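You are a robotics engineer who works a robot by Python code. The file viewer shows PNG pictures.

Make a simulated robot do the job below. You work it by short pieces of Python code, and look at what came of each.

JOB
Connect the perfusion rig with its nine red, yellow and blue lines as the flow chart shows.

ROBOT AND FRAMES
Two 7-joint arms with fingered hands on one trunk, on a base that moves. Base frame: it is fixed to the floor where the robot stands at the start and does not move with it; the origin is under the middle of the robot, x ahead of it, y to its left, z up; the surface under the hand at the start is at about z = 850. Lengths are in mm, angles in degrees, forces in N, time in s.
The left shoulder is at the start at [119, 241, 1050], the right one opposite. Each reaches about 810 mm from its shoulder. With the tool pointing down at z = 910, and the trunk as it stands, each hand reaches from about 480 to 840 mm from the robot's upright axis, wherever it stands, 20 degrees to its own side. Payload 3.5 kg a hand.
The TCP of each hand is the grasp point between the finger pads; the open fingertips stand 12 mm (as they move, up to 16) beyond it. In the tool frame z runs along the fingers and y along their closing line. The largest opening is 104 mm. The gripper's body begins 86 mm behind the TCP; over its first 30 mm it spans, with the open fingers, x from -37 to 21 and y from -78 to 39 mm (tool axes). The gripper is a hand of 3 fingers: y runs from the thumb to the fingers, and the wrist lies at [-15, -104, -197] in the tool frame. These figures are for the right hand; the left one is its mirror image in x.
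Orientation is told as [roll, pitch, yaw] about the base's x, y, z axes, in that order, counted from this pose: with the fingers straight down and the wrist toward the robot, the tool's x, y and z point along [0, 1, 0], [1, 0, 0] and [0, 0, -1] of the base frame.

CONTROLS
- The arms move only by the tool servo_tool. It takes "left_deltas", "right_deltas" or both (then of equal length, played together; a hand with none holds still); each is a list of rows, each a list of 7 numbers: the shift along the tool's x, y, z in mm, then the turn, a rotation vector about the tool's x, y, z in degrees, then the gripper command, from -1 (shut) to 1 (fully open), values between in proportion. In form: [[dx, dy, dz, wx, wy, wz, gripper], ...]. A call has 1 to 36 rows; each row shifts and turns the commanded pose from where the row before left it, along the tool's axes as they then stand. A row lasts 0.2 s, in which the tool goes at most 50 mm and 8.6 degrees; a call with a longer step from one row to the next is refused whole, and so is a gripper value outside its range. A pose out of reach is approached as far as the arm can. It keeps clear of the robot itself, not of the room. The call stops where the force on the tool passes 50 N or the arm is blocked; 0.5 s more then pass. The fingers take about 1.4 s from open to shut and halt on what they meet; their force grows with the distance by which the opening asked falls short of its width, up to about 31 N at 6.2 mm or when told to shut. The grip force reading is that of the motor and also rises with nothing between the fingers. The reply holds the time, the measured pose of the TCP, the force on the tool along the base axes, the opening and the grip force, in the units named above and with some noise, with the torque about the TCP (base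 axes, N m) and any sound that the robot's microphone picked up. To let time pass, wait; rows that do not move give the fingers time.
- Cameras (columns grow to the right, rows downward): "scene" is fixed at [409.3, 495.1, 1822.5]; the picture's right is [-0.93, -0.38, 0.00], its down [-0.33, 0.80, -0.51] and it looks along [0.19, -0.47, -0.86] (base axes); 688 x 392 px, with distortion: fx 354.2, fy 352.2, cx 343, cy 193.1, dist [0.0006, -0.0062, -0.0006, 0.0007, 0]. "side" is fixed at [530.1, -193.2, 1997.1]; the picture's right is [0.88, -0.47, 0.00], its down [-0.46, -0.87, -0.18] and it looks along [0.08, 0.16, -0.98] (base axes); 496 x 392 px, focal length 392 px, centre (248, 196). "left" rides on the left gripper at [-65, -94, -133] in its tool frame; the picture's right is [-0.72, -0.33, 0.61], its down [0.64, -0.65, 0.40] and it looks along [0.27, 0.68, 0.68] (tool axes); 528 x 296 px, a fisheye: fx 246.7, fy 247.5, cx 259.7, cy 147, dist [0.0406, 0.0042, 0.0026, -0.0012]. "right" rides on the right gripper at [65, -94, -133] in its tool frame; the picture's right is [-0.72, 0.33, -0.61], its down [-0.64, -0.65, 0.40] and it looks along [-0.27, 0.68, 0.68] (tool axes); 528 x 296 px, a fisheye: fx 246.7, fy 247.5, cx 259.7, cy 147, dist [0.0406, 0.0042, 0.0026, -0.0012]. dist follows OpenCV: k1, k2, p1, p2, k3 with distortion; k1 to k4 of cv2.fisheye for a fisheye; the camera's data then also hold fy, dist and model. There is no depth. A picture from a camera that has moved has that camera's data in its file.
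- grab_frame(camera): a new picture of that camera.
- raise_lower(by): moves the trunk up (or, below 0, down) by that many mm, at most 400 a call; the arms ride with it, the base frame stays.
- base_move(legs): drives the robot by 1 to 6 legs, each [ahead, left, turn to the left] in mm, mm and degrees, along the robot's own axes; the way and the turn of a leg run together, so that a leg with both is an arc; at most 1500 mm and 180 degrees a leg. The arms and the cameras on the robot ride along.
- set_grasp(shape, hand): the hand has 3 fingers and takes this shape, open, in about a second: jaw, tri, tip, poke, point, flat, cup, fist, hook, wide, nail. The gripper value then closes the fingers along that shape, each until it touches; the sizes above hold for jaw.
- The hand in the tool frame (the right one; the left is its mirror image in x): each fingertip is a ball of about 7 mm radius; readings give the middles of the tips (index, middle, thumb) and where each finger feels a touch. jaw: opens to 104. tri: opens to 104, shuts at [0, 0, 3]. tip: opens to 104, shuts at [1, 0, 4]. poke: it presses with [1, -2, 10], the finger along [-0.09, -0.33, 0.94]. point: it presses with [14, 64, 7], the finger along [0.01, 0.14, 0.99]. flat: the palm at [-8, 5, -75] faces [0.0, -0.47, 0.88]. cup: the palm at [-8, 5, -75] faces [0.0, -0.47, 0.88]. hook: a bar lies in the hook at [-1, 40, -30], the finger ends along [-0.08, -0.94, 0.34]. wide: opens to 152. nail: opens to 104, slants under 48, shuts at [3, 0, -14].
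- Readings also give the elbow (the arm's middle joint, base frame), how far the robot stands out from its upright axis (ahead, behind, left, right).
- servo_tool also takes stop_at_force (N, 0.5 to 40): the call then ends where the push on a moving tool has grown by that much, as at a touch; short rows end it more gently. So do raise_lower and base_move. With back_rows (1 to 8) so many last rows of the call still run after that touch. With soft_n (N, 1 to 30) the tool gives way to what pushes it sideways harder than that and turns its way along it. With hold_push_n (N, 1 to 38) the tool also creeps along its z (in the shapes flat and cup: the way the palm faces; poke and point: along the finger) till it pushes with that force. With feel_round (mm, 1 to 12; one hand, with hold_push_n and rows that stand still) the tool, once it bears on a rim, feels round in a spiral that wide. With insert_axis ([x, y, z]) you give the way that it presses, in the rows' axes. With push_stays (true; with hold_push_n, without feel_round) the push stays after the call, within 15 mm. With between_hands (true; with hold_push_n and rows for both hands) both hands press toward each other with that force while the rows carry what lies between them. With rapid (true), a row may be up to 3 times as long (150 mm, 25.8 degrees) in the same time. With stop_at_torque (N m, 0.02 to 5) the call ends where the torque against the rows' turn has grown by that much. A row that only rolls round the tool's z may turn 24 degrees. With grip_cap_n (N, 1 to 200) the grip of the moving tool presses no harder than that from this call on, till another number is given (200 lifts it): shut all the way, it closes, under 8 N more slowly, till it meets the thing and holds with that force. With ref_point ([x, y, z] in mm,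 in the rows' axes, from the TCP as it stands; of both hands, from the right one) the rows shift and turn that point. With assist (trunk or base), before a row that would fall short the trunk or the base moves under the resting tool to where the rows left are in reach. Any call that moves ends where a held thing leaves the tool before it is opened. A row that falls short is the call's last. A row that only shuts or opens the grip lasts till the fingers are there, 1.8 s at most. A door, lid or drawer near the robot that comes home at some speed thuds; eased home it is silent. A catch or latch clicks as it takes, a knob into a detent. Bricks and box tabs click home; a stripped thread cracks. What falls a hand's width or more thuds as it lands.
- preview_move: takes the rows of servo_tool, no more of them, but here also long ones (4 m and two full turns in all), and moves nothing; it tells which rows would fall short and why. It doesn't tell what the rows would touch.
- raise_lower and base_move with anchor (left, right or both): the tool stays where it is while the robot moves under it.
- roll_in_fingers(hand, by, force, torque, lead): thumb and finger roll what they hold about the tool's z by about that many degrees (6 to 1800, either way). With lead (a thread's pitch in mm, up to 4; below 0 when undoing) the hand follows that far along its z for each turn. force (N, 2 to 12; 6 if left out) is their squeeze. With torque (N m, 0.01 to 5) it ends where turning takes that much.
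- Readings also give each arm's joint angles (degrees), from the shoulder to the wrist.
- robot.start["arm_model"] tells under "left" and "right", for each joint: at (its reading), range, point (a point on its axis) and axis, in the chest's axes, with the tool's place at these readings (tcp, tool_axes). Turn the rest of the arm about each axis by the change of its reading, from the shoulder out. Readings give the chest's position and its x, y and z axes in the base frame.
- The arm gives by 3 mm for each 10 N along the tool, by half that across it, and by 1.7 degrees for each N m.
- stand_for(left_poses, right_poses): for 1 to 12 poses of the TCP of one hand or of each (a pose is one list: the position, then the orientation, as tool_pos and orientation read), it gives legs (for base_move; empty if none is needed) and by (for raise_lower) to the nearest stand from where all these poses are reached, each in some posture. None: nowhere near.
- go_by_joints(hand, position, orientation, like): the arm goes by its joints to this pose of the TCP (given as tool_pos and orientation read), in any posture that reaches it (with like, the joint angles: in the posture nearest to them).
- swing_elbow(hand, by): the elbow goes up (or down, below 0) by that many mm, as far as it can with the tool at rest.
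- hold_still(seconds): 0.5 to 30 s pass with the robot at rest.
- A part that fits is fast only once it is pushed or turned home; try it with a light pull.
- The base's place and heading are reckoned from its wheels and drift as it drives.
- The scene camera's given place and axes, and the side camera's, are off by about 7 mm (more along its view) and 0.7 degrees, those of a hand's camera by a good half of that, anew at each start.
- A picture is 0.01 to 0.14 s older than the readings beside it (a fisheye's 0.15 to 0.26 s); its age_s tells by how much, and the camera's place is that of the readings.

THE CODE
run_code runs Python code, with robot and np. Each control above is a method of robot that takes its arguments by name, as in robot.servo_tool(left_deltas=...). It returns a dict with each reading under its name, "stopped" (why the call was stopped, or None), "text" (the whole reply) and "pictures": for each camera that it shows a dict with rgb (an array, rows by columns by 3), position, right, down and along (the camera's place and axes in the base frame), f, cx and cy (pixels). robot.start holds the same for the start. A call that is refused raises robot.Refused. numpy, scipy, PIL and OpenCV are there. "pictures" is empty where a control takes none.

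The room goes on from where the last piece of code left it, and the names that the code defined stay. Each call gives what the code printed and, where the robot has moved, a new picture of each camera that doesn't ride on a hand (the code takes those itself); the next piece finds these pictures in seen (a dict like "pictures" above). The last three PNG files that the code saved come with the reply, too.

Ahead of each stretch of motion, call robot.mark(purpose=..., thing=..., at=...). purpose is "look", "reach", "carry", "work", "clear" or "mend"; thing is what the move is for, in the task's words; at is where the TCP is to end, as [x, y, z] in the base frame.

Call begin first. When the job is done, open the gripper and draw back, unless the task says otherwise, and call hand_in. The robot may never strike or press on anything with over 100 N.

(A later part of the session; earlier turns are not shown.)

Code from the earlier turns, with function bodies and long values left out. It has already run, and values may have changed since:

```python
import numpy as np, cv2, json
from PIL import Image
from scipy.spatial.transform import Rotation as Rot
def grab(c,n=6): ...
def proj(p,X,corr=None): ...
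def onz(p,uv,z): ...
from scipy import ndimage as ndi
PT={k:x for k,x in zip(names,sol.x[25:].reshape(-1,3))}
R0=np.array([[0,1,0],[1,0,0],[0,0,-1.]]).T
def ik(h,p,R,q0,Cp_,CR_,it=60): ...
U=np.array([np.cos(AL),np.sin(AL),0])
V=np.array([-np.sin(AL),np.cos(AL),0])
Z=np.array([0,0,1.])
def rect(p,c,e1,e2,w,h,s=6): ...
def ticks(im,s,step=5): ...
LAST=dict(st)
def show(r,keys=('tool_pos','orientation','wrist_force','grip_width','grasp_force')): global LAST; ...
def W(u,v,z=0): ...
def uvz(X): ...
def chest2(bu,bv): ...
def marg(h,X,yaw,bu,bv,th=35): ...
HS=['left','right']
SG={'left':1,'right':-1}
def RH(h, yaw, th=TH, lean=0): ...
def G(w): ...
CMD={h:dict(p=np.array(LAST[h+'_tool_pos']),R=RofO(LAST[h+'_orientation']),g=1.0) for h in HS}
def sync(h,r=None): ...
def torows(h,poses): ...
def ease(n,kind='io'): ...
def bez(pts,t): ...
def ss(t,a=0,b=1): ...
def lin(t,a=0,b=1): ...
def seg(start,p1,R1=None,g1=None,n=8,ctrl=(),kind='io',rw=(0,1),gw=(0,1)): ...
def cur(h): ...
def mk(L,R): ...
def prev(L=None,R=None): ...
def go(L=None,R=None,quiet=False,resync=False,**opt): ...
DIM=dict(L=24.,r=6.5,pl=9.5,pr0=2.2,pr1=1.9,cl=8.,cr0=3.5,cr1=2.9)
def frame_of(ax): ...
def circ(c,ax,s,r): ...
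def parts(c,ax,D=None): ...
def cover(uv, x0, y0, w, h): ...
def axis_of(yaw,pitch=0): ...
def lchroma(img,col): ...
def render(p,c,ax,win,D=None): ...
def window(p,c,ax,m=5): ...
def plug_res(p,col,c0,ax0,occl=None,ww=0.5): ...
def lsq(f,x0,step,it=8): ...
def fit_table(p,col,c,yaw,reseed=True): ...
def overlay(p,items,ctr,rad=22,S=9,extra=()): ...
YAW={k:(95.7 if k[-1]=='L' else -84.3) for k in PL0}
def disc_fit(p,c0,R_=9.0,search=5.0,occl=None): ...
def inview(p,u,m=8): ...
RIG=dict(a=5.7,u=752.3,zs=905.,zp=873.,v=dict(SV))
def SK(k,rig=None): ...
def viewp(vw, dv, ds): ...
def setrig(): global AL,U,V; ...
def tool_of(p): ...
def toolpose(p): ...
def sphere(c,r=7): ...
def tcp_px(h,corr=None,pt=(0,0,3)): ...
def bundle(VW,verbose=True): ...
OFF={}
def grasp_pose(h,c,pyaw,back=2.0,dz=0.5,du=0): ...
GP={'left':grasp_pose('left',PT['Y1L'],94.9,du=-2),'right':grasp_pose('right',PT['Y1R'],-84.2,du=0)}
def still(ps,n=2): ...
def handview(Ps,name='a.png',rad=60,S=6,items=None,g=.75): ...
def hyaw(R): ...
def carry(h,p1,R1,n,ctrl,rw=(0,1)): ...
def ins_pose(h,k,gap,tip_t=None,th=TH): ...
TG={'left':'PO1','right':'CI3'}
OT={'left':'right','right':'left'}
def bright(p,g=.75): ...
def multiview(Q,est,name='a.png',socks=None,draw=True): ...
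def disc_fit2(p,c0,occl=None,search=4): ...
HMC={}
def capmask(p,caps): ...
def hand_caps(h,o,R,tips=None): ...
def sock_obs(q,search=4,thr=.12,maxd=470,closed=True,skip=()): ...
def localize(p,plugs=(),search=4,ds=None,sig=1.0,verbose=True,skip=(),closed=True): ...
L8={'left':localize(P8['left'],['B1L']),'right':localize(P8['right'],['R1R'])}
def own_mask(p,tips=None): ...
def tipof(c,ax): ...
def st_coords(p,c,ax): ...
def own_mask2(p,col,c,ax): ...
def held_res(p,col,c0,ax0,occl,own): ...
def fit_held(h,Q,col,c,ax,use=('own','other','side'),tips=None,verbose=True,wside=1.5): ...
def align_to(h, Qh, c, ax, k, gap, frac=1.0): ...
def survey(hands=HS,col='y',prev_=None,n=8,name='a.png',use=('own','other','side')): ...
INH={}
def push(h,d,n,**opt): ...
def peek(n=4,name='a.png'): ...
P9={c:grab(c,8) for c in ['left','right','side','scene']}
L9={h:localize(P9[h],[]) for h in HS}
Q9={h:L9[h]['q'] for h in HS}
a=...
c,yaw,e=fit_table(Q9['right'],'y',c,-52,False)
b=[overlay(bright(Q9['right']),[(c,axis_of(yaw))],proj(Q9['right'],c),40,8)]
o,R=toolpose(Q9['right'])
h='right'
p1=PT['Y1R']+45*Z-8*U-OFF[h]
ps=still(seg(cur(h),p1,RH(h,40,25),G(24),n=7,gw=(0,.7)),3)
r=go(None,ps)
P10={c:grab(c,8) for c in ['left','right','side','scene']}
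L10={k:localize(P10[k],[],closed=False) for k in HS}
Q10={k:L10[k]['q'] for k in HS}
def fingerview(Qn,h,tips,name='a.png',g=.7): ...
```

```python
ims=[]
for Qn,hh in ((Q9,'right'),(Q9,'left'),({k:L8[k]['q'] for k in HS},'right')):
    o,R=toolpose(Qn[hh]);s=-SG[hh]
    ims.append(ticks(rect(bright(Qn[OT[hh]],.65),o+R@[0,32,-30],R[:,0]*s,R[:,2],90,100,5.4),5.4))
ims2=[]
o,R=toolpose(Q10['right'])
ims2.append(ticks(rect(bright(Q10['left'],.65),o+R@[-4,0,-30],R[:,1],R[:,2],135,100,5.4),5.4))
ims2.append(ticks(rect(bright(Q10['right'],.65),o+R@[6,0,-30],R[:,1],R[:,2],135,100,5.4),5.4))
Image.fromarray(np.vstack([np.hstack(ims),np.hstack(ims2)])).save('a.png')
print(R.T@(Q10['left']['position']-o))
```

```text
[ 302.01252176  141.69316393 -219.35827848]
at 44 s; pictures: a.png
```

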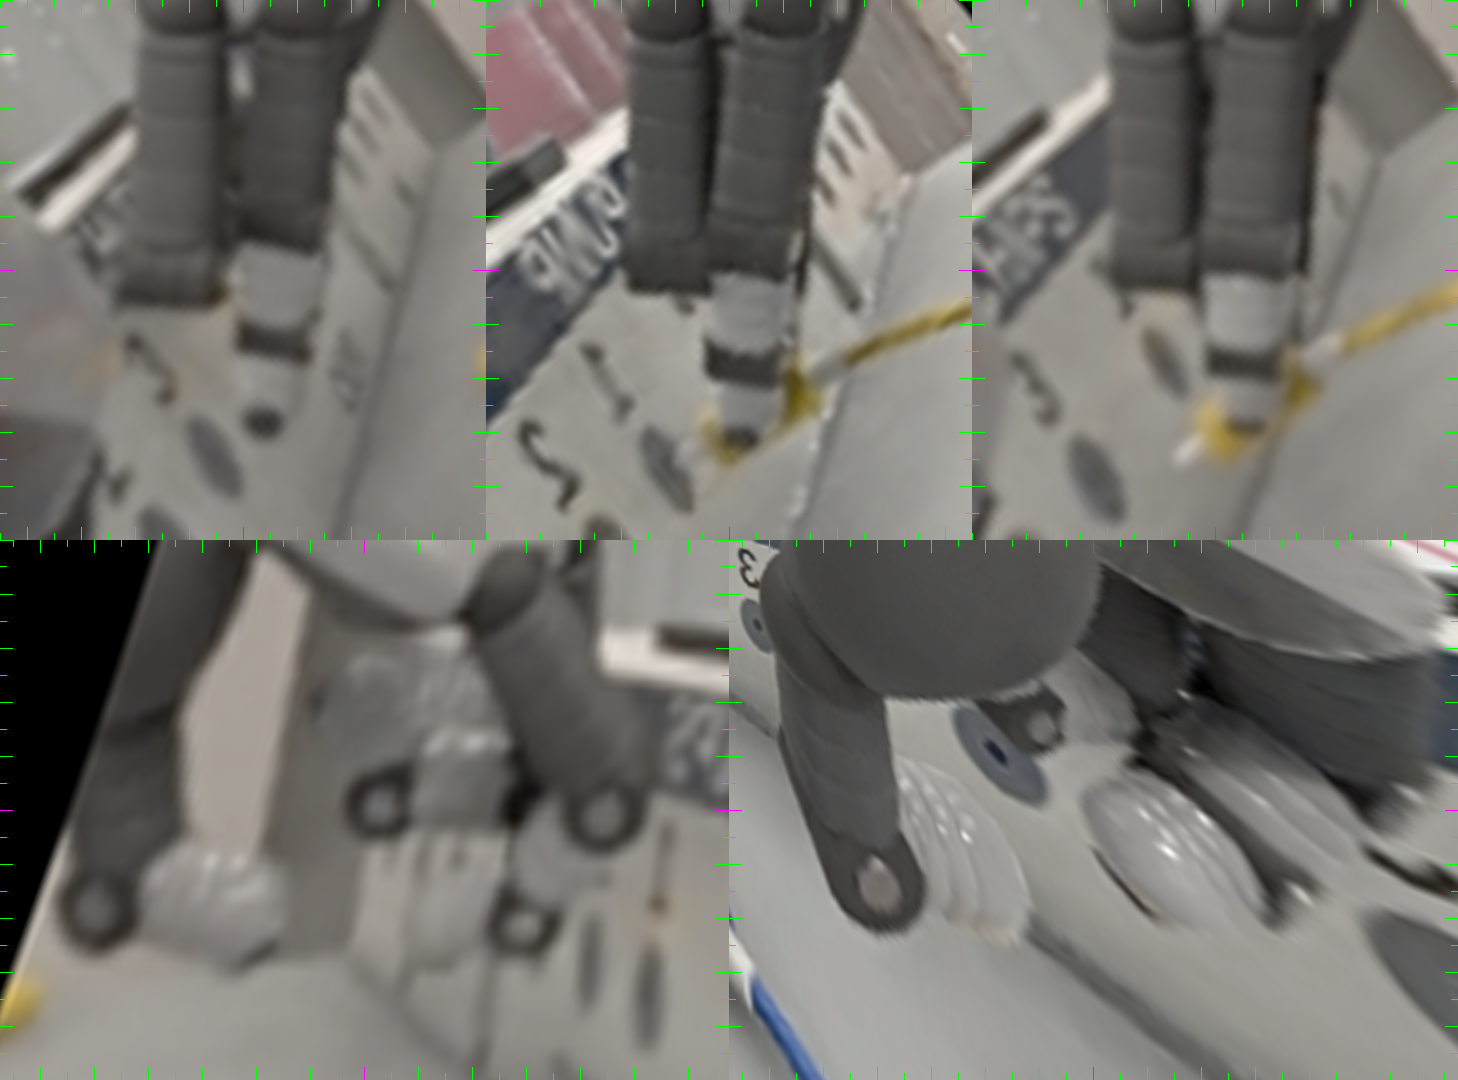

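```python
TH=38
PIN={'right':np.array([2.8,0,-14.5]),'left':np.array([-2.8,0,-14.5])}
def RH(h,yaw,th=None,lean=0):
    # lean>0: thumb side up (about the plug's axis)
    th=TH if th is None else th
    return Rot.from_euler('z',yaw,degrees=True).as_matrix()@Rot.from_euler('y',lean,degrees=True).as_matrix()@Rot.from_euler('x',SG[h]*th,degrees=True).as_matrix()@R0
def grasp_pose(h,c,pyaw,back=4.0,dz=0.6,side=0):
    R=RH(h,pyaw-90*SG[h]);return np.array(c)-axis_of(pyaw)*back+Z*dz+R[:,1]*side-R@PIN[h],R
h='right';o,R=toolpose(Q10[h]);OFF[h]=o-CMD[h]['p'];print(OFF[h])
c,yaw,e=fit_table(Q10[h],'y',PT['Y1R'],-50,False);print(uvz(c),yaw,e);PT['Y1R']=c;YAW['Y1R']=yaw
GP[h]=grasp_pose(h,c,(yaw-50.5)/2)
ps=still(seg(cur(h),GP[h][0]+5*Z-OFF[h],GP[h][1],n=7,ctrl=[GP[h][0]+35*Z-OFF[h]],rw=(0,.7)),2)
print(uvz(GP[h][0]+GP[h][1]@[3,58,-35]))
r=go(None,ps);show(r,('fingertips',))
P11={c:grab(c,4) for c in HS}
def handview(Ps,name='a.png',rad=55,S=6,items=None,g=.75):
    rows=[]
    for h in Ps:
        p=Ps[h];o,R=toolpose(p)
        rows.append(overlay(bright(p,g),(items or {}).get(h,[]),proj(p,o+R@PIN[h]),rad,S,extra=[sphere(o+R@PIN[h],.5)]))
    Image.fromarray(np.hstack(rows)).save(name)
handview({h:P11[h]})
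```

```text
[-0.78864435  0.02046727  0.96874629]
[ 702.92639938 -285.01836061  856.84219073] -48.84930472569326 1.5175105602681285
[ 741.21229488 -238.33095634  873.47327888]
t 45.9 stopped: None
  left [[722.5, 73.0, 900.0], [34.0, 0.0, -87.3], [0.8, 0.3, -0.5], 6.4, 8.8]
  right [[733.0, -217.7, 853.5], [-38.0, 0.1, 40.6], [-0.1, 0.7, 0.0], 25.0, 0.0]
  extra {'left_mean force': [-0.15, 0.65, -0.29], 'left_touch': [[-2.2, 3.8, 5.0], None, [-1.7, -5.9, 5.1]], 'right_mean force': [0.25, 0.03, 0.08], "right joints allow a turn about the tool's z of": [130.0, -30.0]}
t 45.9 stopped: None
  left [[[-1.6, 7.9, 4.3], [9.0, -1.3, -59.2], [0.0, -11.9, 1.6]]]
  right [[[3.5, 19.1, -14.5], [-9.4, -3.7, -47.5], [2.1, -20.0, -14.6]]]
  extra {'left_mean force': [-0.15, 0.65, -0.29], 'left_touch': [[-2.2, 3.8, 5.0], None, [-1.7, -5.9, 5.1]], 'right_mean force': [0.25, 0.03, 0.08], "right joints allow a turn about the tool's z of": [130.0, -30.0]}
at 46 s; pictures: scene, side, a.png
```

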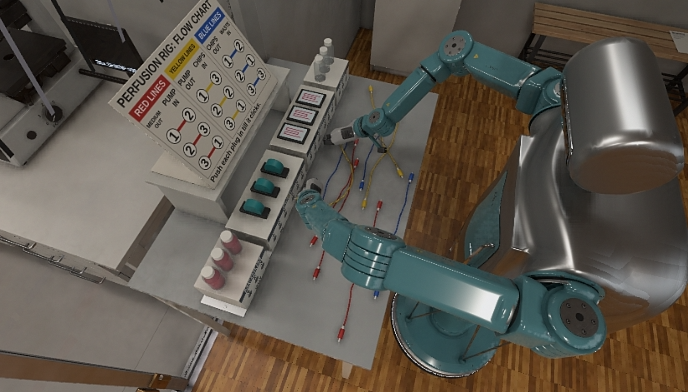

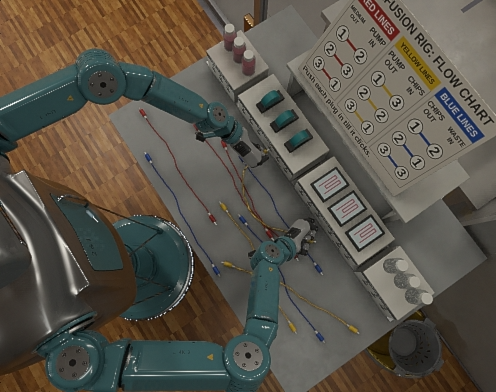

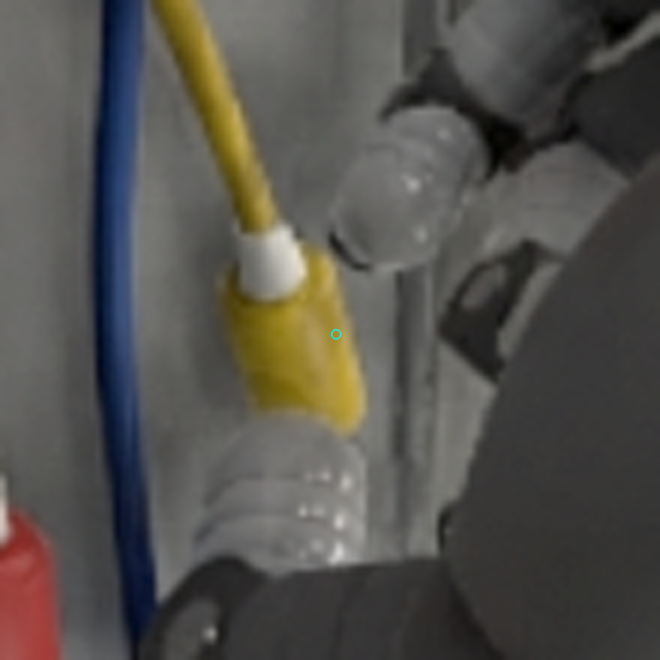

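```python
p,R,g=cur(h);down=(R.T@-Z).tolist()
r=go(None,[(p,R,g)]*5,hold_push_n=3,insert_axis=down,resync=True);show(r,('fingertips','touch'))
p,R,g=cur(h)
r=go(None,[(p,R,-1)]*3,hold_push_n=3,insert_axis=down,grip_cap_n=6,resync=True);show(r,('fingertips','touch'))
P12={c:grab(c,4) for c in ['left','right','side','scene']};Q12=dict(P12)
for k in HS: Q12[k]=localize(P12[k],[],closed=False)['q']
fingerview(Q12,h,r['right_fingertips'])
```

```text
t 47.1 stopped: None
  left [[722.4, 73.0, 900.2], [34.0, 0.0, -87.3], [0.1, -0.6, 0.7], 6.4, 9.3]
  right [[732.6, -217.8, 849.7], [-38.0, 0.0, 40.6], [-1.0, 0.1, 3.2], 25.0, 0.0]
  extra {'left_mean force': [0.1, -0.06, -0.38], 'left_touch': [[-2.6, 4.3, 5.0], None, [-2.1, -5.9, 5.0]], 'right_mean force': [0.14, -0.33, 0.35], 'right_touch': [[6.4, 14.7, -7.0], None, [6.7, -15.1, -8.2]], "right joints allow a turn about the tool's z of": [130.0, -30.0]}
t 47.1 stopped: None
  left [[[-1.6, 7.9, 4.3], [9.0, -1.3, -59.2], [0.0, -11.9, 1.6]], [[-2.6, 4.3, 5.0], None, [-2.1, -5.9, 5.0]]]
  right [[[3.5, 19.1, -14.5], [-9.4, -3.7, -47.5], [2.1, -20.0, -14.6]], [[6.4, 14.7, -7.0], None, [6.7, -15.1, -8.2]]]
  extra {'left_mean force': [0.1, -0.06, -0.38], 'left_touch': [[-2.6, 4.3, 5.0], None, [-2.1, -5.9, 5.0]], 'right_mean force': [0.14, -0.33, 0.35], 'right_touch': [[6.4, 14.7, -7.0], None, [6.7, -15.1, -8.2]], "right joints allow a turn about the tool's z of": [130.0, -30.0]}
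t 48.3 stopped: None
  left [[722.2, 73.2, 900.1], [34.0, 0.0, -87.3], [0.6, 1.1, 0.1], 6.4, 8.9]
  right [[732.9, -216.0, 848.3], [-38.1, -0.1, 40.5], [1.2, 1.5, 3.9], 9.3, 5.8]
  extra {'left_mean force': [-0.21, 0.05, -0.27], 'left_touch': [[-2.4, 4.1, 4.4], None, [-2.5, -6.2, 5.4]], 'right_mean force': [1.17, 0.83, 3.9], 'right_touch': [[5.3, 6.2, -7.7], None, [4.7, -7.9, -11.4]], "right joints allow a turn about the tool's z of": [130.0, -30.0]}
t 48.3 stopped: None
  left [[[-1.6, 7.9, 4.3], [9.0, -1.3, -59.2], [0.0, -11.9, 1.6]], [[-2.4, 4.1, 4.4], None, [-2.5, -6.2, 5.4]]]
  right [[[3.8, 11.5, -13.1], [-9.4, -3.7, -47.5], [1.7, -14.0, -13.4]], [[5.3, 6.2, -7.7], None, [4.7, -7.9, -11.4]]]
  extra {'left_mean force': [-0.21, 0.05, -0.27], 'left_touch': [[-2.4, 4.1, 4.4], None, [-2.5, -6.2, 5.4]], 'right_mean force': [1.17, 0.83, 3.9], 'right_touch': [[5.3, 6.2, -7.7], None, [4.7, -7.9, -11.4]], "right joints allow a turn about the tool's z of": [130.0, -30.0]}
left dv [-1.62 -0.91  0.36 -0.01  0.01 -0.16] {'PI3': [-0.01, 0.0, 0.15], 'CI1': [-0.04, 0.05, 0.25], 'CI2': [0.09, 0.0, 0.12], 'CI3': [-0.11, -0.07, 0.14], 'CO1': [0.01, -0.01, 0.12]}
right dv [ 0.27 -0.2  -0.59  0.01  0.02 -0.  ] {'CI1': [-0.02, 0.0, 0.16], 'CI2': [0.03, 0.01, 0.18], 'CO3': [-0.02, -0.01, 0.17]}
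at 48 s; pictures: scene, side, a.png
```

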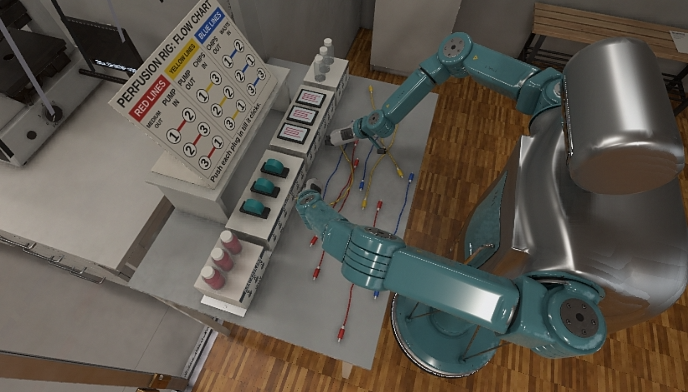

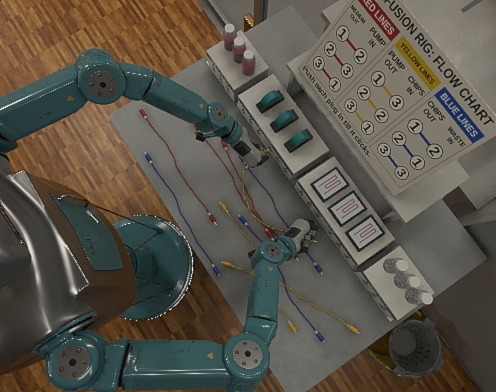

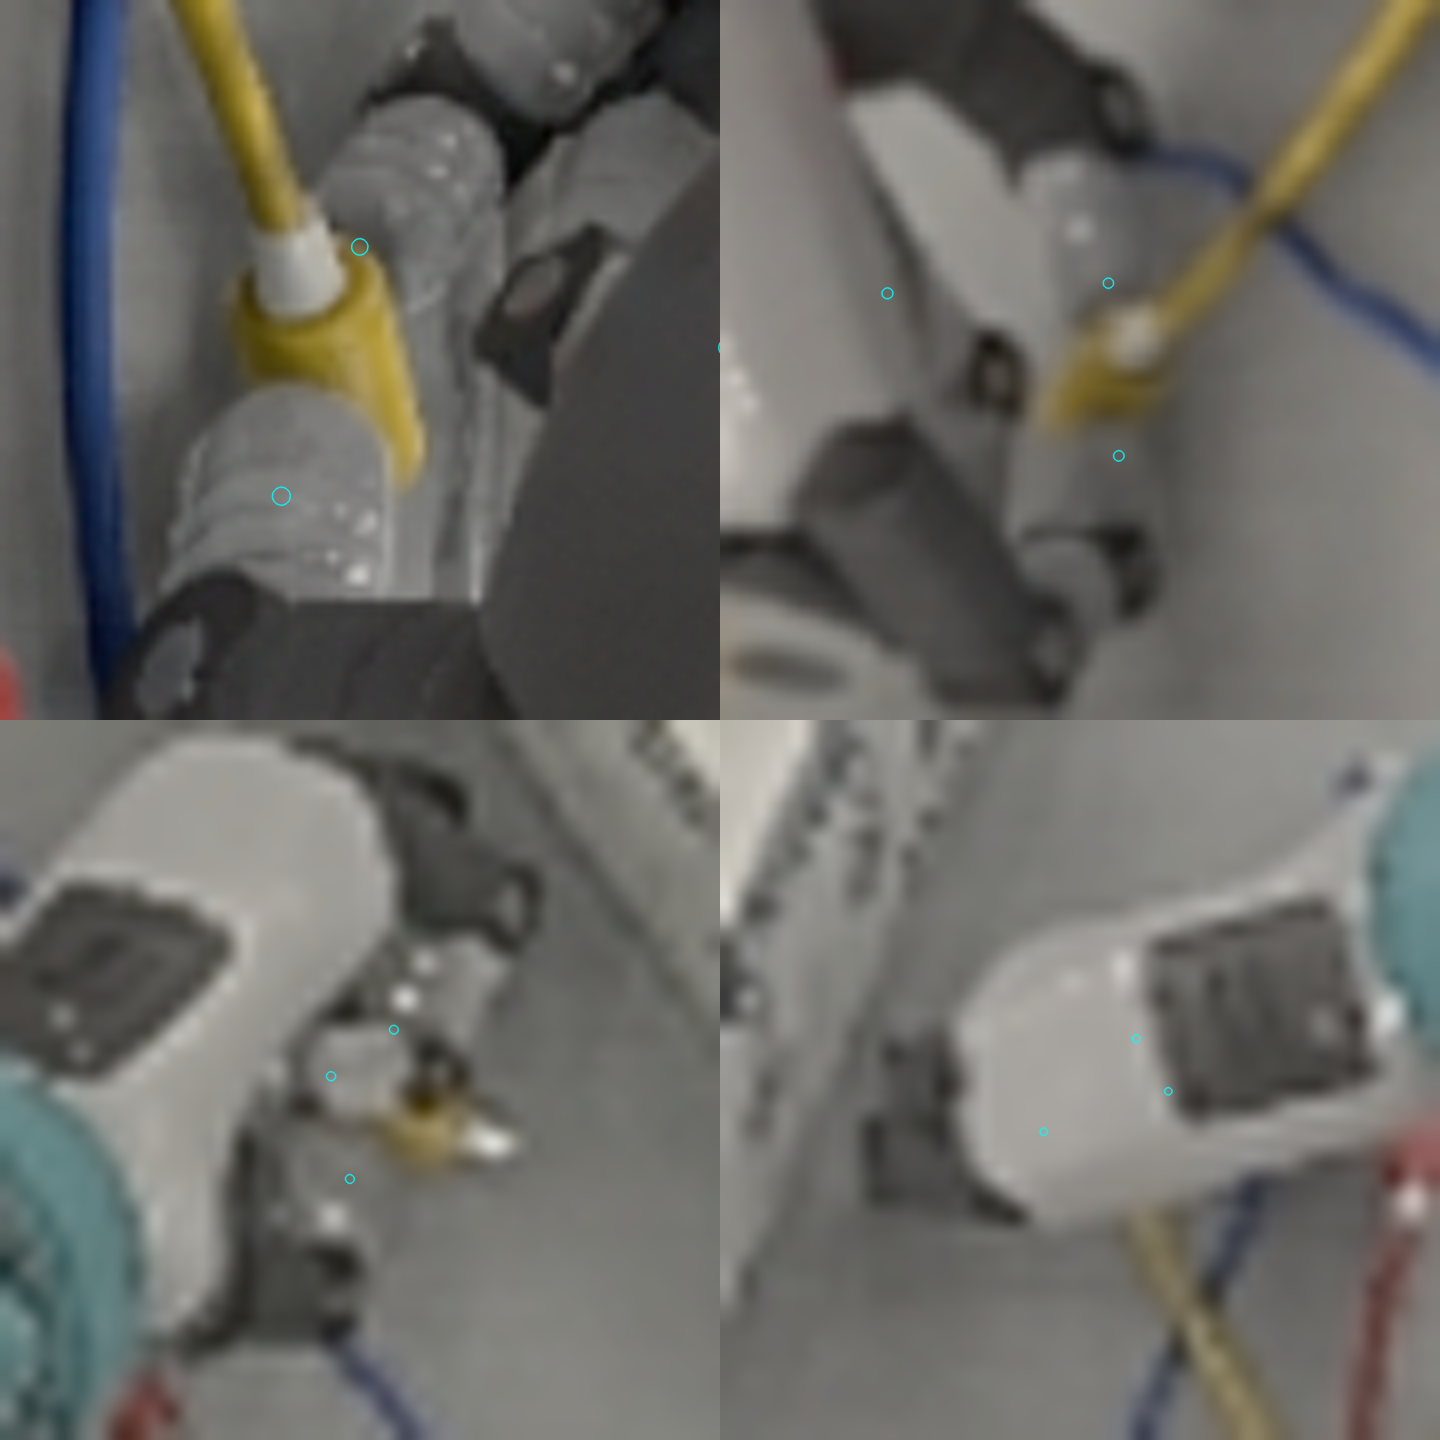

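```python
ps=still(seg(cur(h),CMD[h]['p']+24*Z+3*V,n=3,kind='lin'),2)
r=go(None,ps);show(r,('fingertips','touch'))
P13={c:grab(c,6) for c in ['left','right','side','scene']};Q13=dict(P13)
for k in HS: Q13[k]=localize(P13[k],[],closed=False)['q']
fingerview(Q13,h,r['right_fingertips'])
```

```text
t 49.5 stopped: None
  left [[722.5, 73.0, 900.0], [34.0, 0.0, -87.3], [0.2, -0.4, -0.1], 6.4, 9.3]
  right [[730.9, -215.4, 871.6], [-38.1, 0.2, 40.5], [-0.3, 0.6, -0.6], 8.7, 2.6]
  extra {'left_mean force': [-0.26, -0.02, -0.71], 'left_touch': [[-2.5, 4.3, 4.5], None, [-1.3, -5.6, 4.9]], 'right_mean force': [-0.37, -0.14, 0.12], 'right_touch': [[3.3, 4.4, -12.3], None, [3.0, -6.4, -13.1]], "right joints allow a turn about the tool's z of": [140.0, -30.0]}
t 49.5 stopped: None
  left [[[-1.6, 7.9, 4.3], [9.0, -1.3, -59.2], [0.0, -11.9, 1.6]], [[-2.5, 4.3, 4.5], None, [-1.3, -5.6, 4.9]]]
  right [[[1.9, 10.3, -14.1], [-8.7, -3.4, -53.5], [3.1, -12.6, -15.3]], [[3.3, 4.4, -12.3], None, [3.0, -6.4, -13.1]]]
  extra {'left_mean force': [-0.26, -0.02, -0.71], 'left_touch': [[-2.5, 4.3, 4.5], None, [-1.3, -5.6, 4.9]], 'right_mean force': [-0.37, -0.14, 0.12], 'right_touch': [[3.3, 4.4, -12.3], None, [3.0, -6.4, -13.1]], "right joints allow a turn about the tool's z of": [140.0, -30.0]}
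left dv [-1.79 -0.8   0.68  0.02  0.   -0.15] {'PI3': [-0.02, 0.02, 0.15], 'CI1': [-0.12, 0.02, 0.25], 'CI2': [0.08, -0.09, 0.12], 'CI3': [-0.04, 0.04, 0.13]}
right dv [-0.15  0.19 -0.6  -0.    0.02  0.01] {'CI1': [-0.0, 0.0, 0.19], 'CI2': [-0.01, -0.01, 0.19]}
at 50 s; pictures: scene, side, a.png
```

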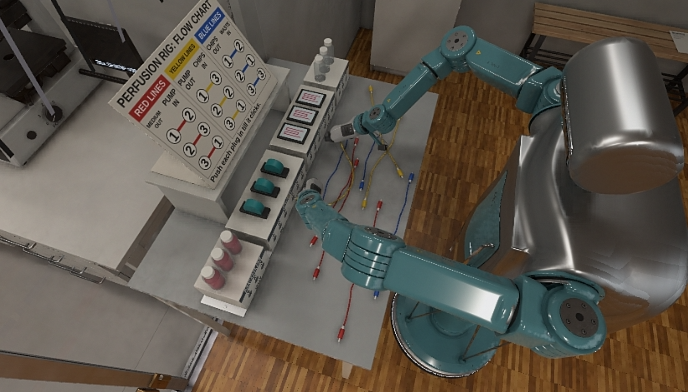

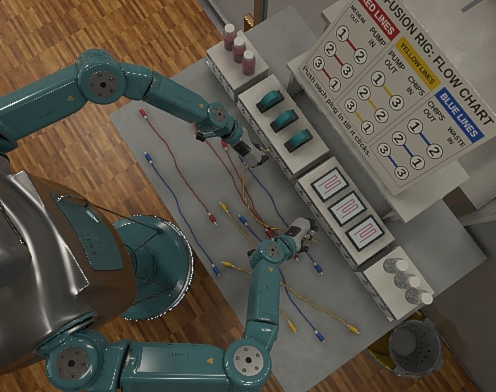

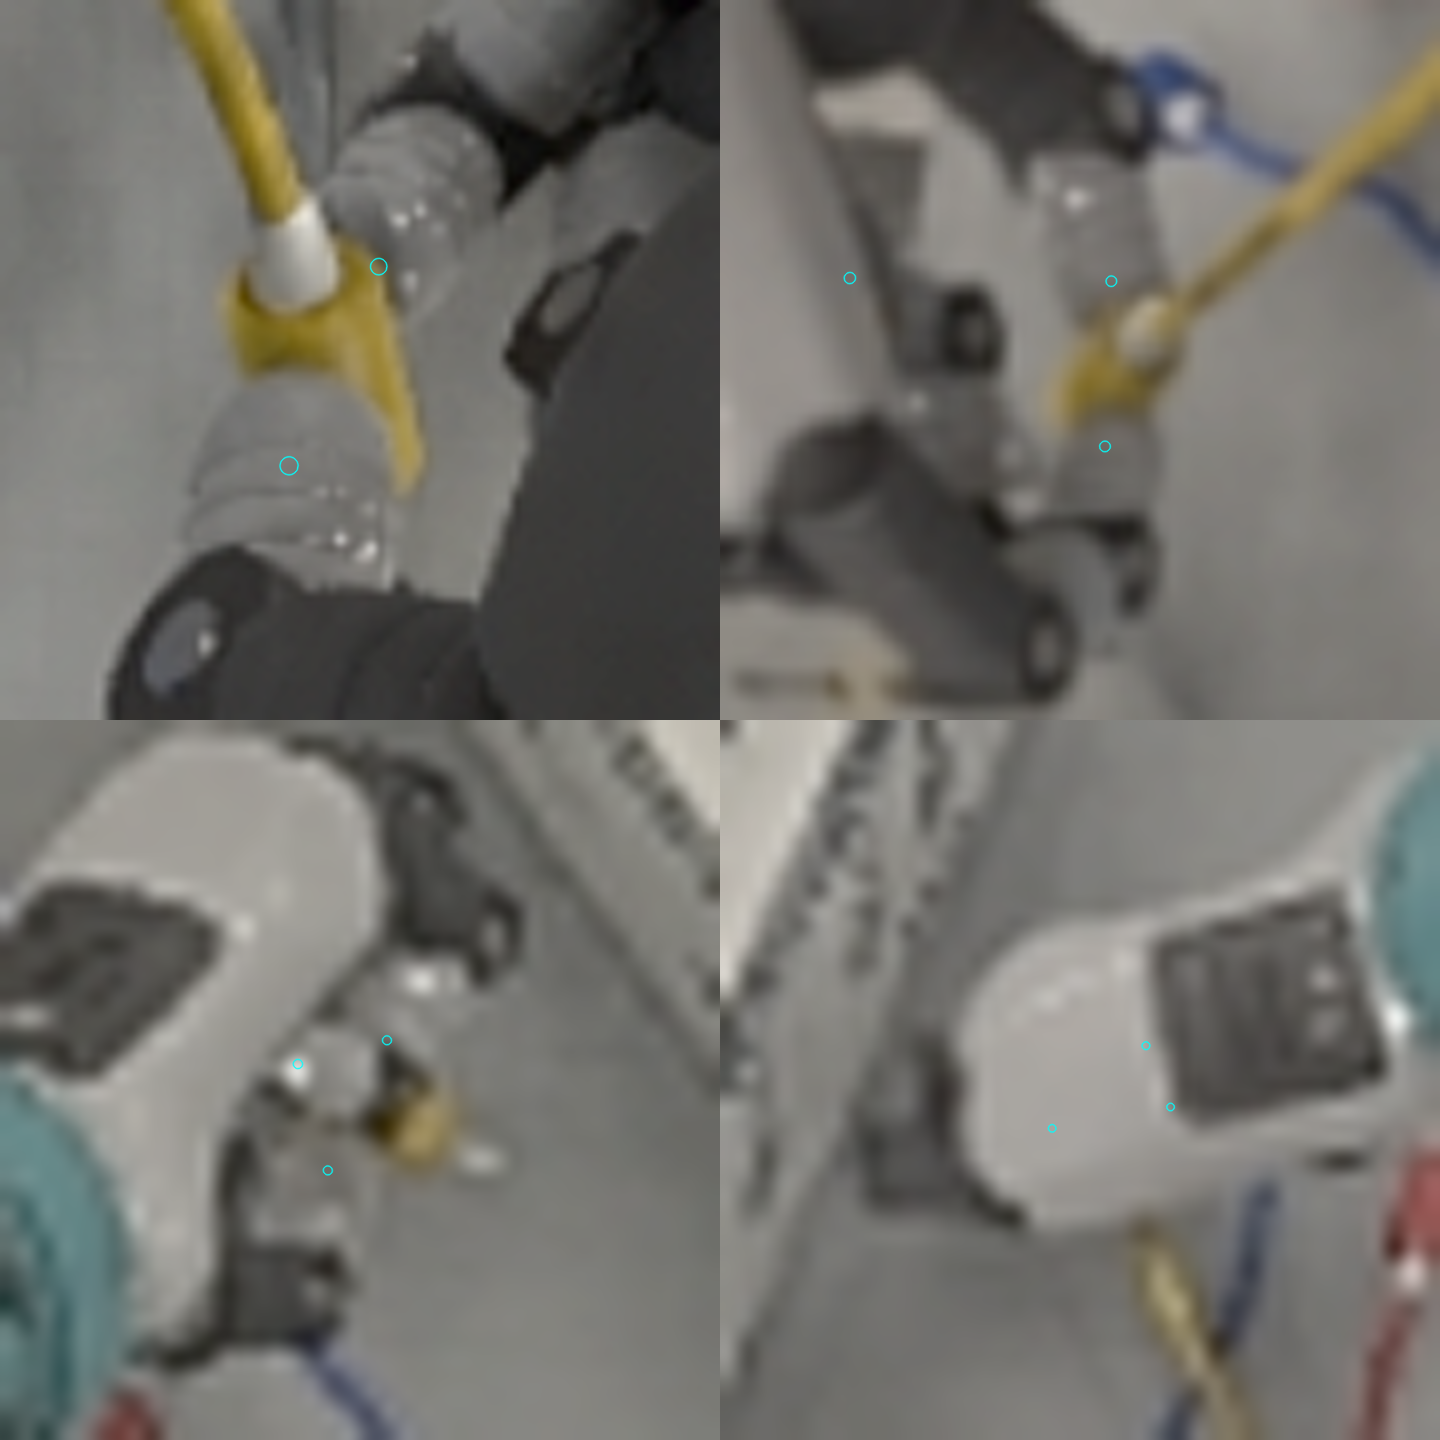

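```python
def hand_caps(h,o,R,tips=None):
    s=-SG[h];tips=tips or LAST[h+'_fingertips'];T=lambda v:o+R@np.array(v,float);ti=np.array(tips[0]);tt=np.array(tips[2])
    if LAST[h+'_shape']=='nail':
        return dict(index=[(T(ti),T(ti+[1*s,18,-5]),7.2,8.5),(T(ti+[1*s,18,-5]),T([7*s,ti[1]+33,-38]),8.5,9.5),(T([7*s,ti[1]+33,-38]),T([10*s,28,-80]),10,13)],
          thumb=[(T(tt+[0,-1,-.5]),T(tt+[0,-23,-8]),7.8,9),(T(tt+[0,-23,-8]),T([0,-35,-60]),9,13)],
          mid=[(T([-12*s,37,-33]),T([-12*s,28,-80]),9.5,11),(T([-12*s,37,-33]),T([-11*s,8,-35]),9.5,8)])
    return dict(index=[(T(ti+[0,1,0]),T(ti+[2*s,14,-10]),7.5,8.5),(T(ti+[2*s,14,-10]),T([5*s,33,-28]),8.5,10),(T([5*s,33,-28]),T([10*s,30,-80]),10,13)],
      thumb=[(T(tt+[0,-1,0]),T(tt+[0,-7,-15]),7.5,9.5),(T(tt+[0,-7,-15]),T([0,-32,-50]),9.5,13)],
      mid=[(T([-12*s,37,-33]),T([-12*s,28,-80]),9.5,11),(T([-12*s,37,-33]),T([-11*s,8,-35]),9.5,8)])
def fit_held(h,Q,col,c,ax,use=('own','other','side'),tips=None,verbose=True,wside=1.5,ax_prior=None,zfix=None):
    o,R=toolpose(Q[h]);cp=hand_caps(h,o,R,tips);hL=DIM['L']/2;ax_prior=U if ax_prior is None else ax_prior;nail=LAST[h+'_shape']=='nail'
    tp=tips or LAST[h+'_fingertips'];ym=(tp[0][1]+tp[2][1])/2
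    for it in range(3):
        fs=[]
        for u_ in use:
            cam={'own':h,'other':OT[h]}.get(u_,u_)
            if cam not in Q: continue
            p=Q[cam]
            if u_=='own': oc=ndi.binary_dilation(capmask(p,cp['thumb'])) if nail else own_mask2(p,col,c,ax)
            elif u_=='other': oc=capmask(p,cp['index']+cp['mid'][:1])|HMC[cam]
            else:
                s,t,k=st_coords(p,c,ax);oc=s<k*(4 if u_=='side' else 6)
            f=held_res(p,col,c,ax,oc,u_=='own')
            if f: fs.append((u_,f))
        a0,e1,e2=frame_of(ax);nf=len(fs)
        def axx(a,b): v=a0+np.radians(a)*e1+np.radians(b)*e2;return v/np.linalg.norm(v)
        def F(x):
            cc,aa=c+x[:3],axx(x[3],x[4]);r=[]
            for i,(u_,f) in enumerate(fs):
                d=x[5+2*i:7+2*i]
                if u_=='own':
                    a2=axx(x[3]+d[0]*10,x[4]+d[1]*10);r+=[f(cc-aa*hL+a2*hL,a2)*.6,d*10/(1.0 if nail else 8)]
                else: r+= [f(cc,aa,d)*(1 if u_=='other' else wside),d/{'other':.04}.get(u_,.06)*.3]
            r.append([((R.T@(cc-o))[1]-ym)/1.0]);r.append((aa-ax_prior)*57/10)
            if zfix: r.append([(cc[2]-zfix)/.05,aa[2]*57/.5])
            return np.concatenate(r)
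        x,e=lsq(F,np.zeros(5+2*nf),[.25,.25,.25,1,1]+[.1]*(2*nf),6);c,ax=c+x[:3],axx(x[3],x[4])
        if np.abs(x[:3]).max()<.15: break
    tm=o+R@(np.array(tp[0])+tp[2])/2;d=tm-c;d_ax=d@ax;dd=(d-ax*d_ax)@np.cross(np.cross(ax,Z),ax)
    if verbose: print(h,'in tool',(R.T@(c-o)).round(1),'yaw',np.degrees(np.arctan2(ax@V,ax@U)).round(1),'pitch',np.degrees(np.arcsin(ax[2])).round(1),'tips above axis',round(dd,1),'along',round(d_ax,1),'e',round(e,2),'shifts',x[5:].round(2))
    return c,ax
ax0=axis_of(-49.5);E={}
for Qn,tips,zf in ((Q12,[[3.8,11.5,-13.1],[0,0,0],[1.7,-14,-13.4]],None),(Q12,[[3.8,11.5,-13.1],[0,0,0],[1.7,-14,-13.4]],RIG['zp']),(Q13,None,None)):
    o,R=toolpose(Qn[h]);c,ax=fit_held(h,Qn,'y',o+R@PIN[h]+ax0*4-1.5*Z,ax0,tips=tips,ax_prior=ax0,zfix=zf);print(uvz(c).round(1),uvz(o).round(1))
multiview(Q13,{h:(c,ax)},'a.png');INH[h]=(R.T@(c-o),R.T@ax)
```

```text
right in tool [  0.8   0.2 -11.6] yaw -50.3 pitch -0.2 tips above axis 0.1 along -2.7 e 1.23 shifts [ 0.51 -0.03  0.16 -0.18 -0.13  0.59]
[ 704.2 -283.7  857.1] [ 708.5 -290.2  848.5]
right in tool [  0.7   0.4 -11.2] yaw -50.7 pitch -0.4 tips above axis 0.3 along -3.0 e 1.25 shifts [ 0.43 -0.04  0.1  -0.31 -0.22  0.58]
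[ 704.5 -283.8  856.9] [ 708.5 -290.2  848.5]
right in tool [  1.   -1.1 -12. ] yaw -56.5 pitch 1.0 tips above axis 1.3 along -2.8 e 0.86 shifts [ 0.77 -0.33  0.53  0.04  0.5   0.18]
[ 701.2 -282.2  879.5] [ 706.8 -288.4  870.7]
at 50 s; pictures: a.png
```

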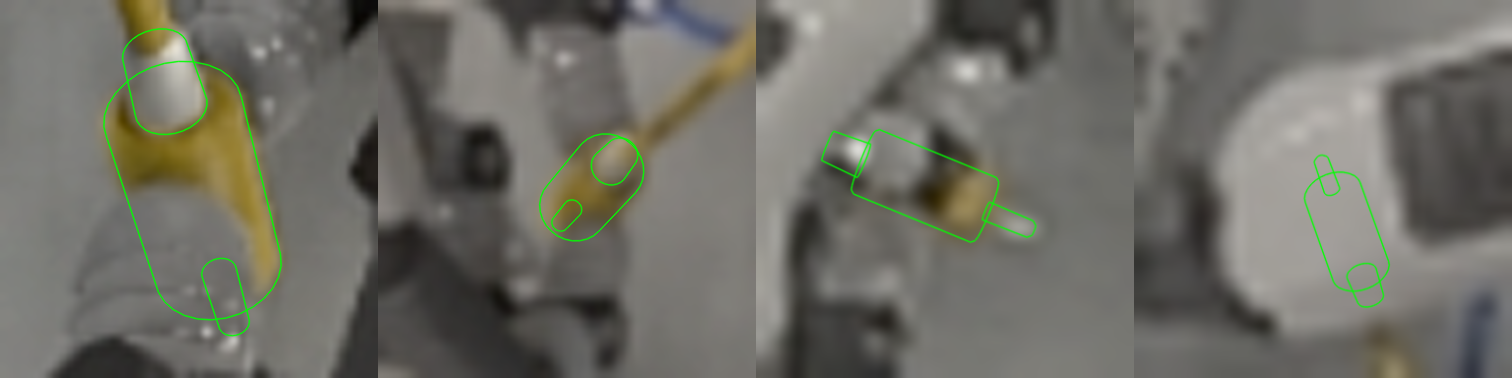

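```python
def pose_for(h,k,gap,lean=0,inh=None):
    # true TCP pose that puts the held plug's tip 'gap' before socket k, its axis along U
    ct,at=inh or INH[h];R=RH(h,RIG['a']-90*SG[h],lean=lean);ax=R@at;w=np.cross(ax,U);n=np.linalg.norm(w)
    if n>1e-6: R=Rot.from_rotvec(w/n*np.arcsin(n)).as_matrix()@R
    return SK(k)-U*gap-R@tipof(ct,at),R
OFF[h]=toolpose(Q13[h])[0]-CMD[h]['p']
p1,R1=pose_for(h,'CI3',12);p1=p1-OFF[h];p0=CMD[h]['p']
ps=still(seg(cur(h),p1,R1,n=10,ctrl=[p0+20*Z-5*U,p1-20*U+5*Z]),2)
robot.mark(purpose='carry',thing='yellow plug to chips IN 3',at=p1.tolist())
r=go(None,ps,grip_cap_n=12);show(r,('fingertips','touch'))
Q,E,Ln=survey(['right']);multiview(Q,E,'b.png',None,False)
```

```text
t 52.0 stopped: None
  left [[722.4, 72.8, 900.1], [34.0, 0.0, -87.3], [0.4, -0.3, -0.1], 5.3, 9.0]
  right [[750.4, -163.0, 885.1], [-36.9, 0.1, 96.8], [0.1, 0.3, -0.4], 7.3, 6.1]
  extra {'left_mean force': [0.17, 0.03, 0.67], 'left_touch': [[-2.3, 4.2, 5.1], None, [-1.4, -6.6, 4.7]], 'right_mean force': [-0.07, -0.28, -0.3], 'right_touch': [[2.9, 5.0, -13.3], None, [3.3, -7.7, -12.2]], "right joints allow a turn about the tool's z of": [120.0, -220.0]}
t 52.0 stopped: None
  left [[[-1.6, 7.9, 4.3], [9.0, -1.3, -59.2], [-0.4, -12.4, 3.2]], [[-2.3, 4.2, 5.1], None, [-1.4, -6.6, 4.7]]]
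  right [[[3.7, 10.3, -13.8], [-8.9, -3.5, -57.2], [3.1, -12.6, -15.3]], [[2.9, 5.0, -13.3], None, [3.3, -7.7, -12.2]]]
  extra {'left_mean force': [0.17, 0.03, 0.67], 'left_touch': [[-2.3, 4.2, 5.1], None, [-1.4, -6.6, 4.7]], 'right_mean force': [-0.07, -0.28, -0.3], 'right_touch': [[2.9, 5.0, -13.3], None, [3.3, -7.7, -12.2]], "right joints allow a turn about the tool's z of": [120.0, -220.0]}
left dv [-1.68 -0.62  0.42  0.01  0.01 -0.12] {'PI3': [-0.01, 0.01, 0.15], 'CI1': [-0.12, -0.02, 0.25], 'CI2': [0.08, -0.05, 0.12], 'CI3': [-0.04, 0.01, 0.12]}
right dv [ 0.95  0.38 -1.02 -0.02  0.01 -0.06] {'PO1': [0.21, 0.05, 0.23], 'PO2': [-0.15, 0.04, 0.18], 'CO1': [0.0, -0.12, 0.4]}
right in tool [ -0.3  -1.6 -11.6] yaw -5.4 pitch 10.1 tips above axis 0.9 along -4.7 e 0.77 shifts [ 0.5  -0.02 -0.09  0.06 -0.4  -0.3 ]
   tip-socket CI3 [-9.5 -2.4  4.1] off [ 1.4 -2.1 -1.7]
at 52 s; pictures: scene, side, a.png, b.png
```

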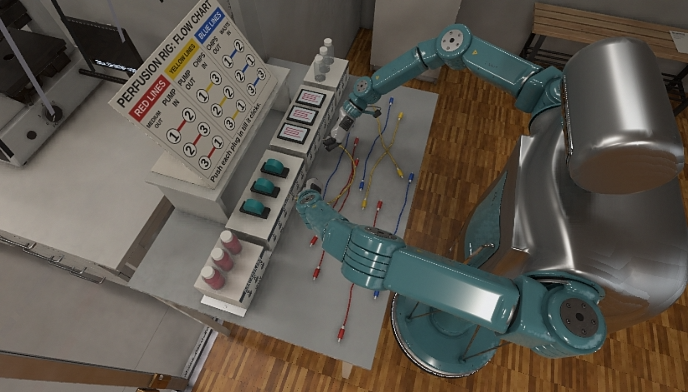

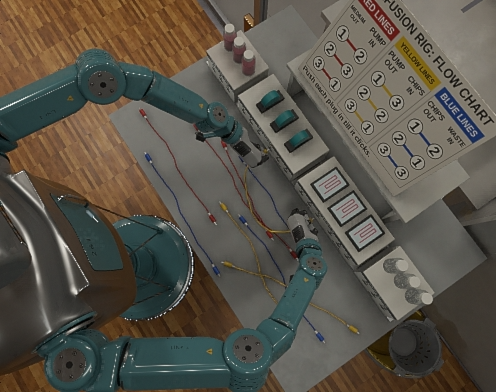

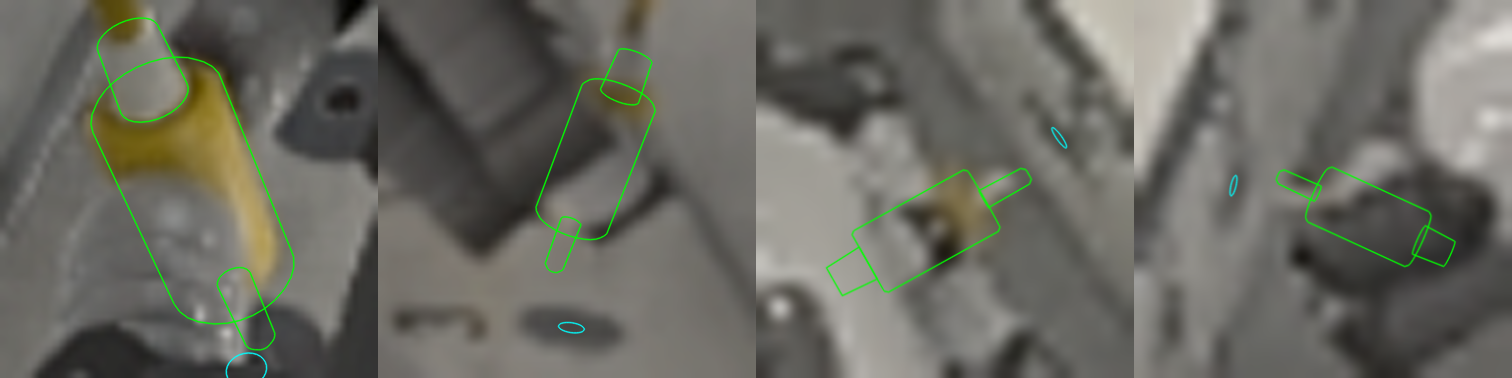

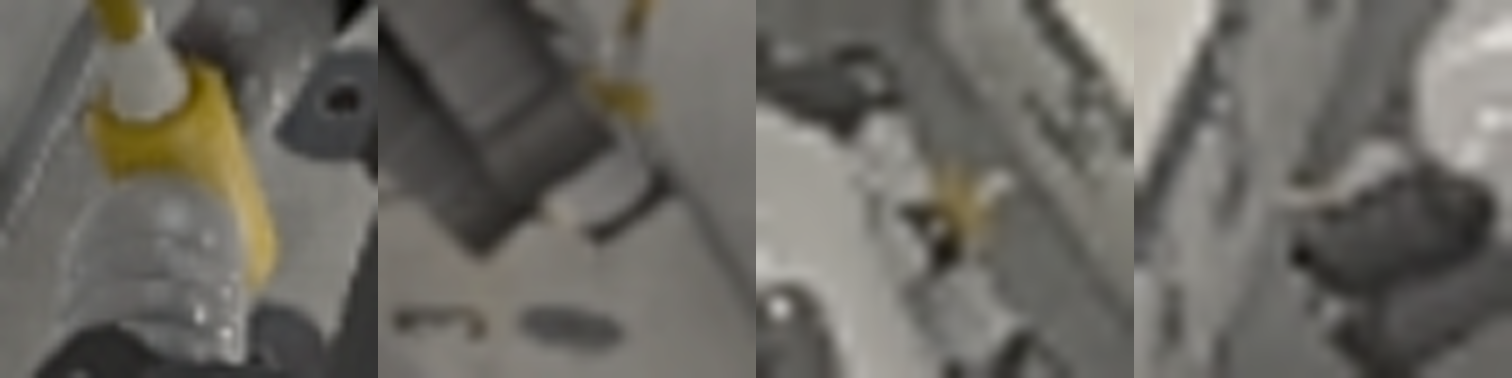

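```python
def thumb_mask(p,col,c,ax,cp):
    H,W_=p['rgb'].shape[:2];ch=lchroma(p['rgb'],col);ratio=ch/(p['rgb'].astype(float).mean(2)+15)
    B=np.zeros((H,W_),np.uint8);cv2.fillConvexPoly(B,cv2.convexHull(np.round(proj(p,parts(c,ax)['body'])).astype(np.int32)),1);B=B>0
    cap=capmask(p,cp['thumb']);lev=np.percentile(ratio[B&~cap],70);vis_=ratio>.42*lev
    core=ndi.binary_erosion(cap,iterations=4)
    # grey pixels near the model thumb that lie well inside the coloured outline
    hull=np.zeros((H,W_),np.uint8);pts=np.argwhere(vis_&ndi.binary_dilation(B,iterations=2))[:,::-1]
    cv2.fillConvexPoly(hull,cv2.convexHull(pts.astype(np.int32)),1)
    gray=(hull>0)&~vis_&ndi.binary_dilation(cap,iterations=3)&ndi.binary_erosion(B,iterations=3)
    a=np.argwhere(gray|(core&ndi.binary_dilation(B,iterations=25)&~ndi.binary_dilation(vis_,iterations=2)))[:,::-1]
    m=np.zeros((H,W_),np.uint8);cv2.fillConvexPoly(m,cv2.convexHull(a.astype(np.int32)),1)
    return ndi.binary_dilation(m>0,iterations=2)
def fit_held(h,Q,col,c,ax,use=('own','other','side'),tips=None,verbose=True,wside=1.5,ax_prior=None,zfix=None,ysig=.7):
    o,R=toolpose(Q[h]);cp=hand_caps(h,o,R,tips);hL=DIM['L']/2;ax_prior=U if ax_prior is None else ax_prior;nail=LAST[h+'_shape']=='nail'
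    tp=tips or LAST[h+'_fingertips'];ym=(tp[0][1]+tp[2][1])/2
    for it in range(3):
        fs=[]
        for u_ in use:
            cam={'own':h,'other':OT[h]}.get(u_,u_)
            if cam not in Q: continue
            p=Q[cam]
            if u_=='own': oc=thumb_mask(p,col,c,ax,cp) if nail else own_mask2(p,col,c,ax)
            elif u_=='other': oc=ndi.binary_dilation(capmask(p,cp['index']+cp['mid'][:1]),iterations=2 if nail else 1)|HMC[cam]
            else:
                s,t,k=st_coords(p,c,ax);oc=s<k*((7 if nail else 4) if u_=='side' else 6)
            f=held_res(p,col,c,ax,oc,u_=='own')
            if f: fs.append((u_,f))
        a0,e1,e2=frame_of(ax);nf=len(fs)
        def axx(a,b): v=a0+np.radians(a)*e1+np.radians(b)*e2;return v/np.linalg.norm(v)
        def F(x):
            cc,aa=c+x[:3],axx(x[3],x[4]);r=[]
            for i,(u_,f) in enumerate(fs):
                d=x[5+2*i:7+2*i]
                if u_=='own':
                    a2=axx(x[3]+d[0]*10,x[4]+d[1]*10);r+=[f(cc-aa*hL+a2*hL,a2)*.6,d*10/(.5 if nail else 8)]
                else: r+= [f(cc,aa,d)*(1 if u_=='other' else wside),d/{'other':.04}.get(u_,.06)*.3]
            r.append([((R.T@(cc-o))[1]-ym)/ysig]);r.append((aa-ax_prior)*57/10)
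            if zfix: r.append([(cc[2]-zfix)/.05,aa[2]*57/.5])
            return np.concatenate(r)
        x,e=lsq(F,np.zeros(5+2*nf),[.25,.25,.25,1,1]+[.1]*(2*nf),6);c,ax=c+x[:3],axx(x[3],x[4])
        if np.abs(x[:3]).max()<.15: break
    tm=o+R@(np.array(tp[0])+tp[2])/2;d=tm-c;d_ax=d@ax;dd=(d-ax*d_ax)@np.cross(np.cross(ax,Z),ax)
    if verbose: print(h,'in tool',(R.T@(c-o)).round(1),'yaw',np.degrees(np.arctan2(ax@V,ax@U)).round(1),'pitch',np.degrees(np.arcsin(ax[2])).round(1),'tips above axis',round(dd,1),'along',round(d_ax,1),'e',round(e,2),'shifts',x[5:].round(2))
    return c,ax
h='right';o,R=toolpose(Q[h]);c0=o+R@[1,-1.1,-12];ims=[]
for use in [('own',),('own','side'),('own','other','side')]:
    c,ax=fit_held(h,Q,'y',c0,U.copy(),use);print('   ',use,uvz(tipof(c,ax)-SK('CI3')).round(1))
    p=bright(Q[h]);p['rgb']=p['rgb'].copy();m=thumb_mask(Q[h],'y',c,ax,hand_caps(h,o,R));p['rgb'][m]=(p['rgb'][m]*.7).astype(np.uint8);ims.append(overlay(p,[(c,ax)],proj(p,c0),28,9))
    if len(use)==2: E[h]=(c,ax)
Image.fromarray(np.hstack(ims)).save('b.png');multiview(Q,E,'a.png',TG)
```

```text
right in tool [ -0.   -3.  -12.2] yaw -11.1 pitch 10.9 tips above axis 0.6 along -4.4 e 0.51 shifts [0.02 0.  ]
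    ('own',) [-10.4  -5.8   4.7]
right in tool [ -0.5  -1.3 -10.6] yaw -9.2 pitch 10.2 tips above axis 1.7 along -5.2 e 0.76 shifts [ 0.07 -0.   -0.54 -0.22]
    ('own', 'side') [-8.9 -3.5  3.5]
right in tool [ -0.5  -1.4 -10.7] yaw -9.1 pitch 10.1 tips above axis 1.6 along -5.1 e 0.72 shifts [ 0.07 -0.01  0.02 -0.02 -0.53 -0.26]
    ('own', 'other', 'side') [-9.  -3.5  3.5]
at 52 s; pictures: b.png, a.png
```

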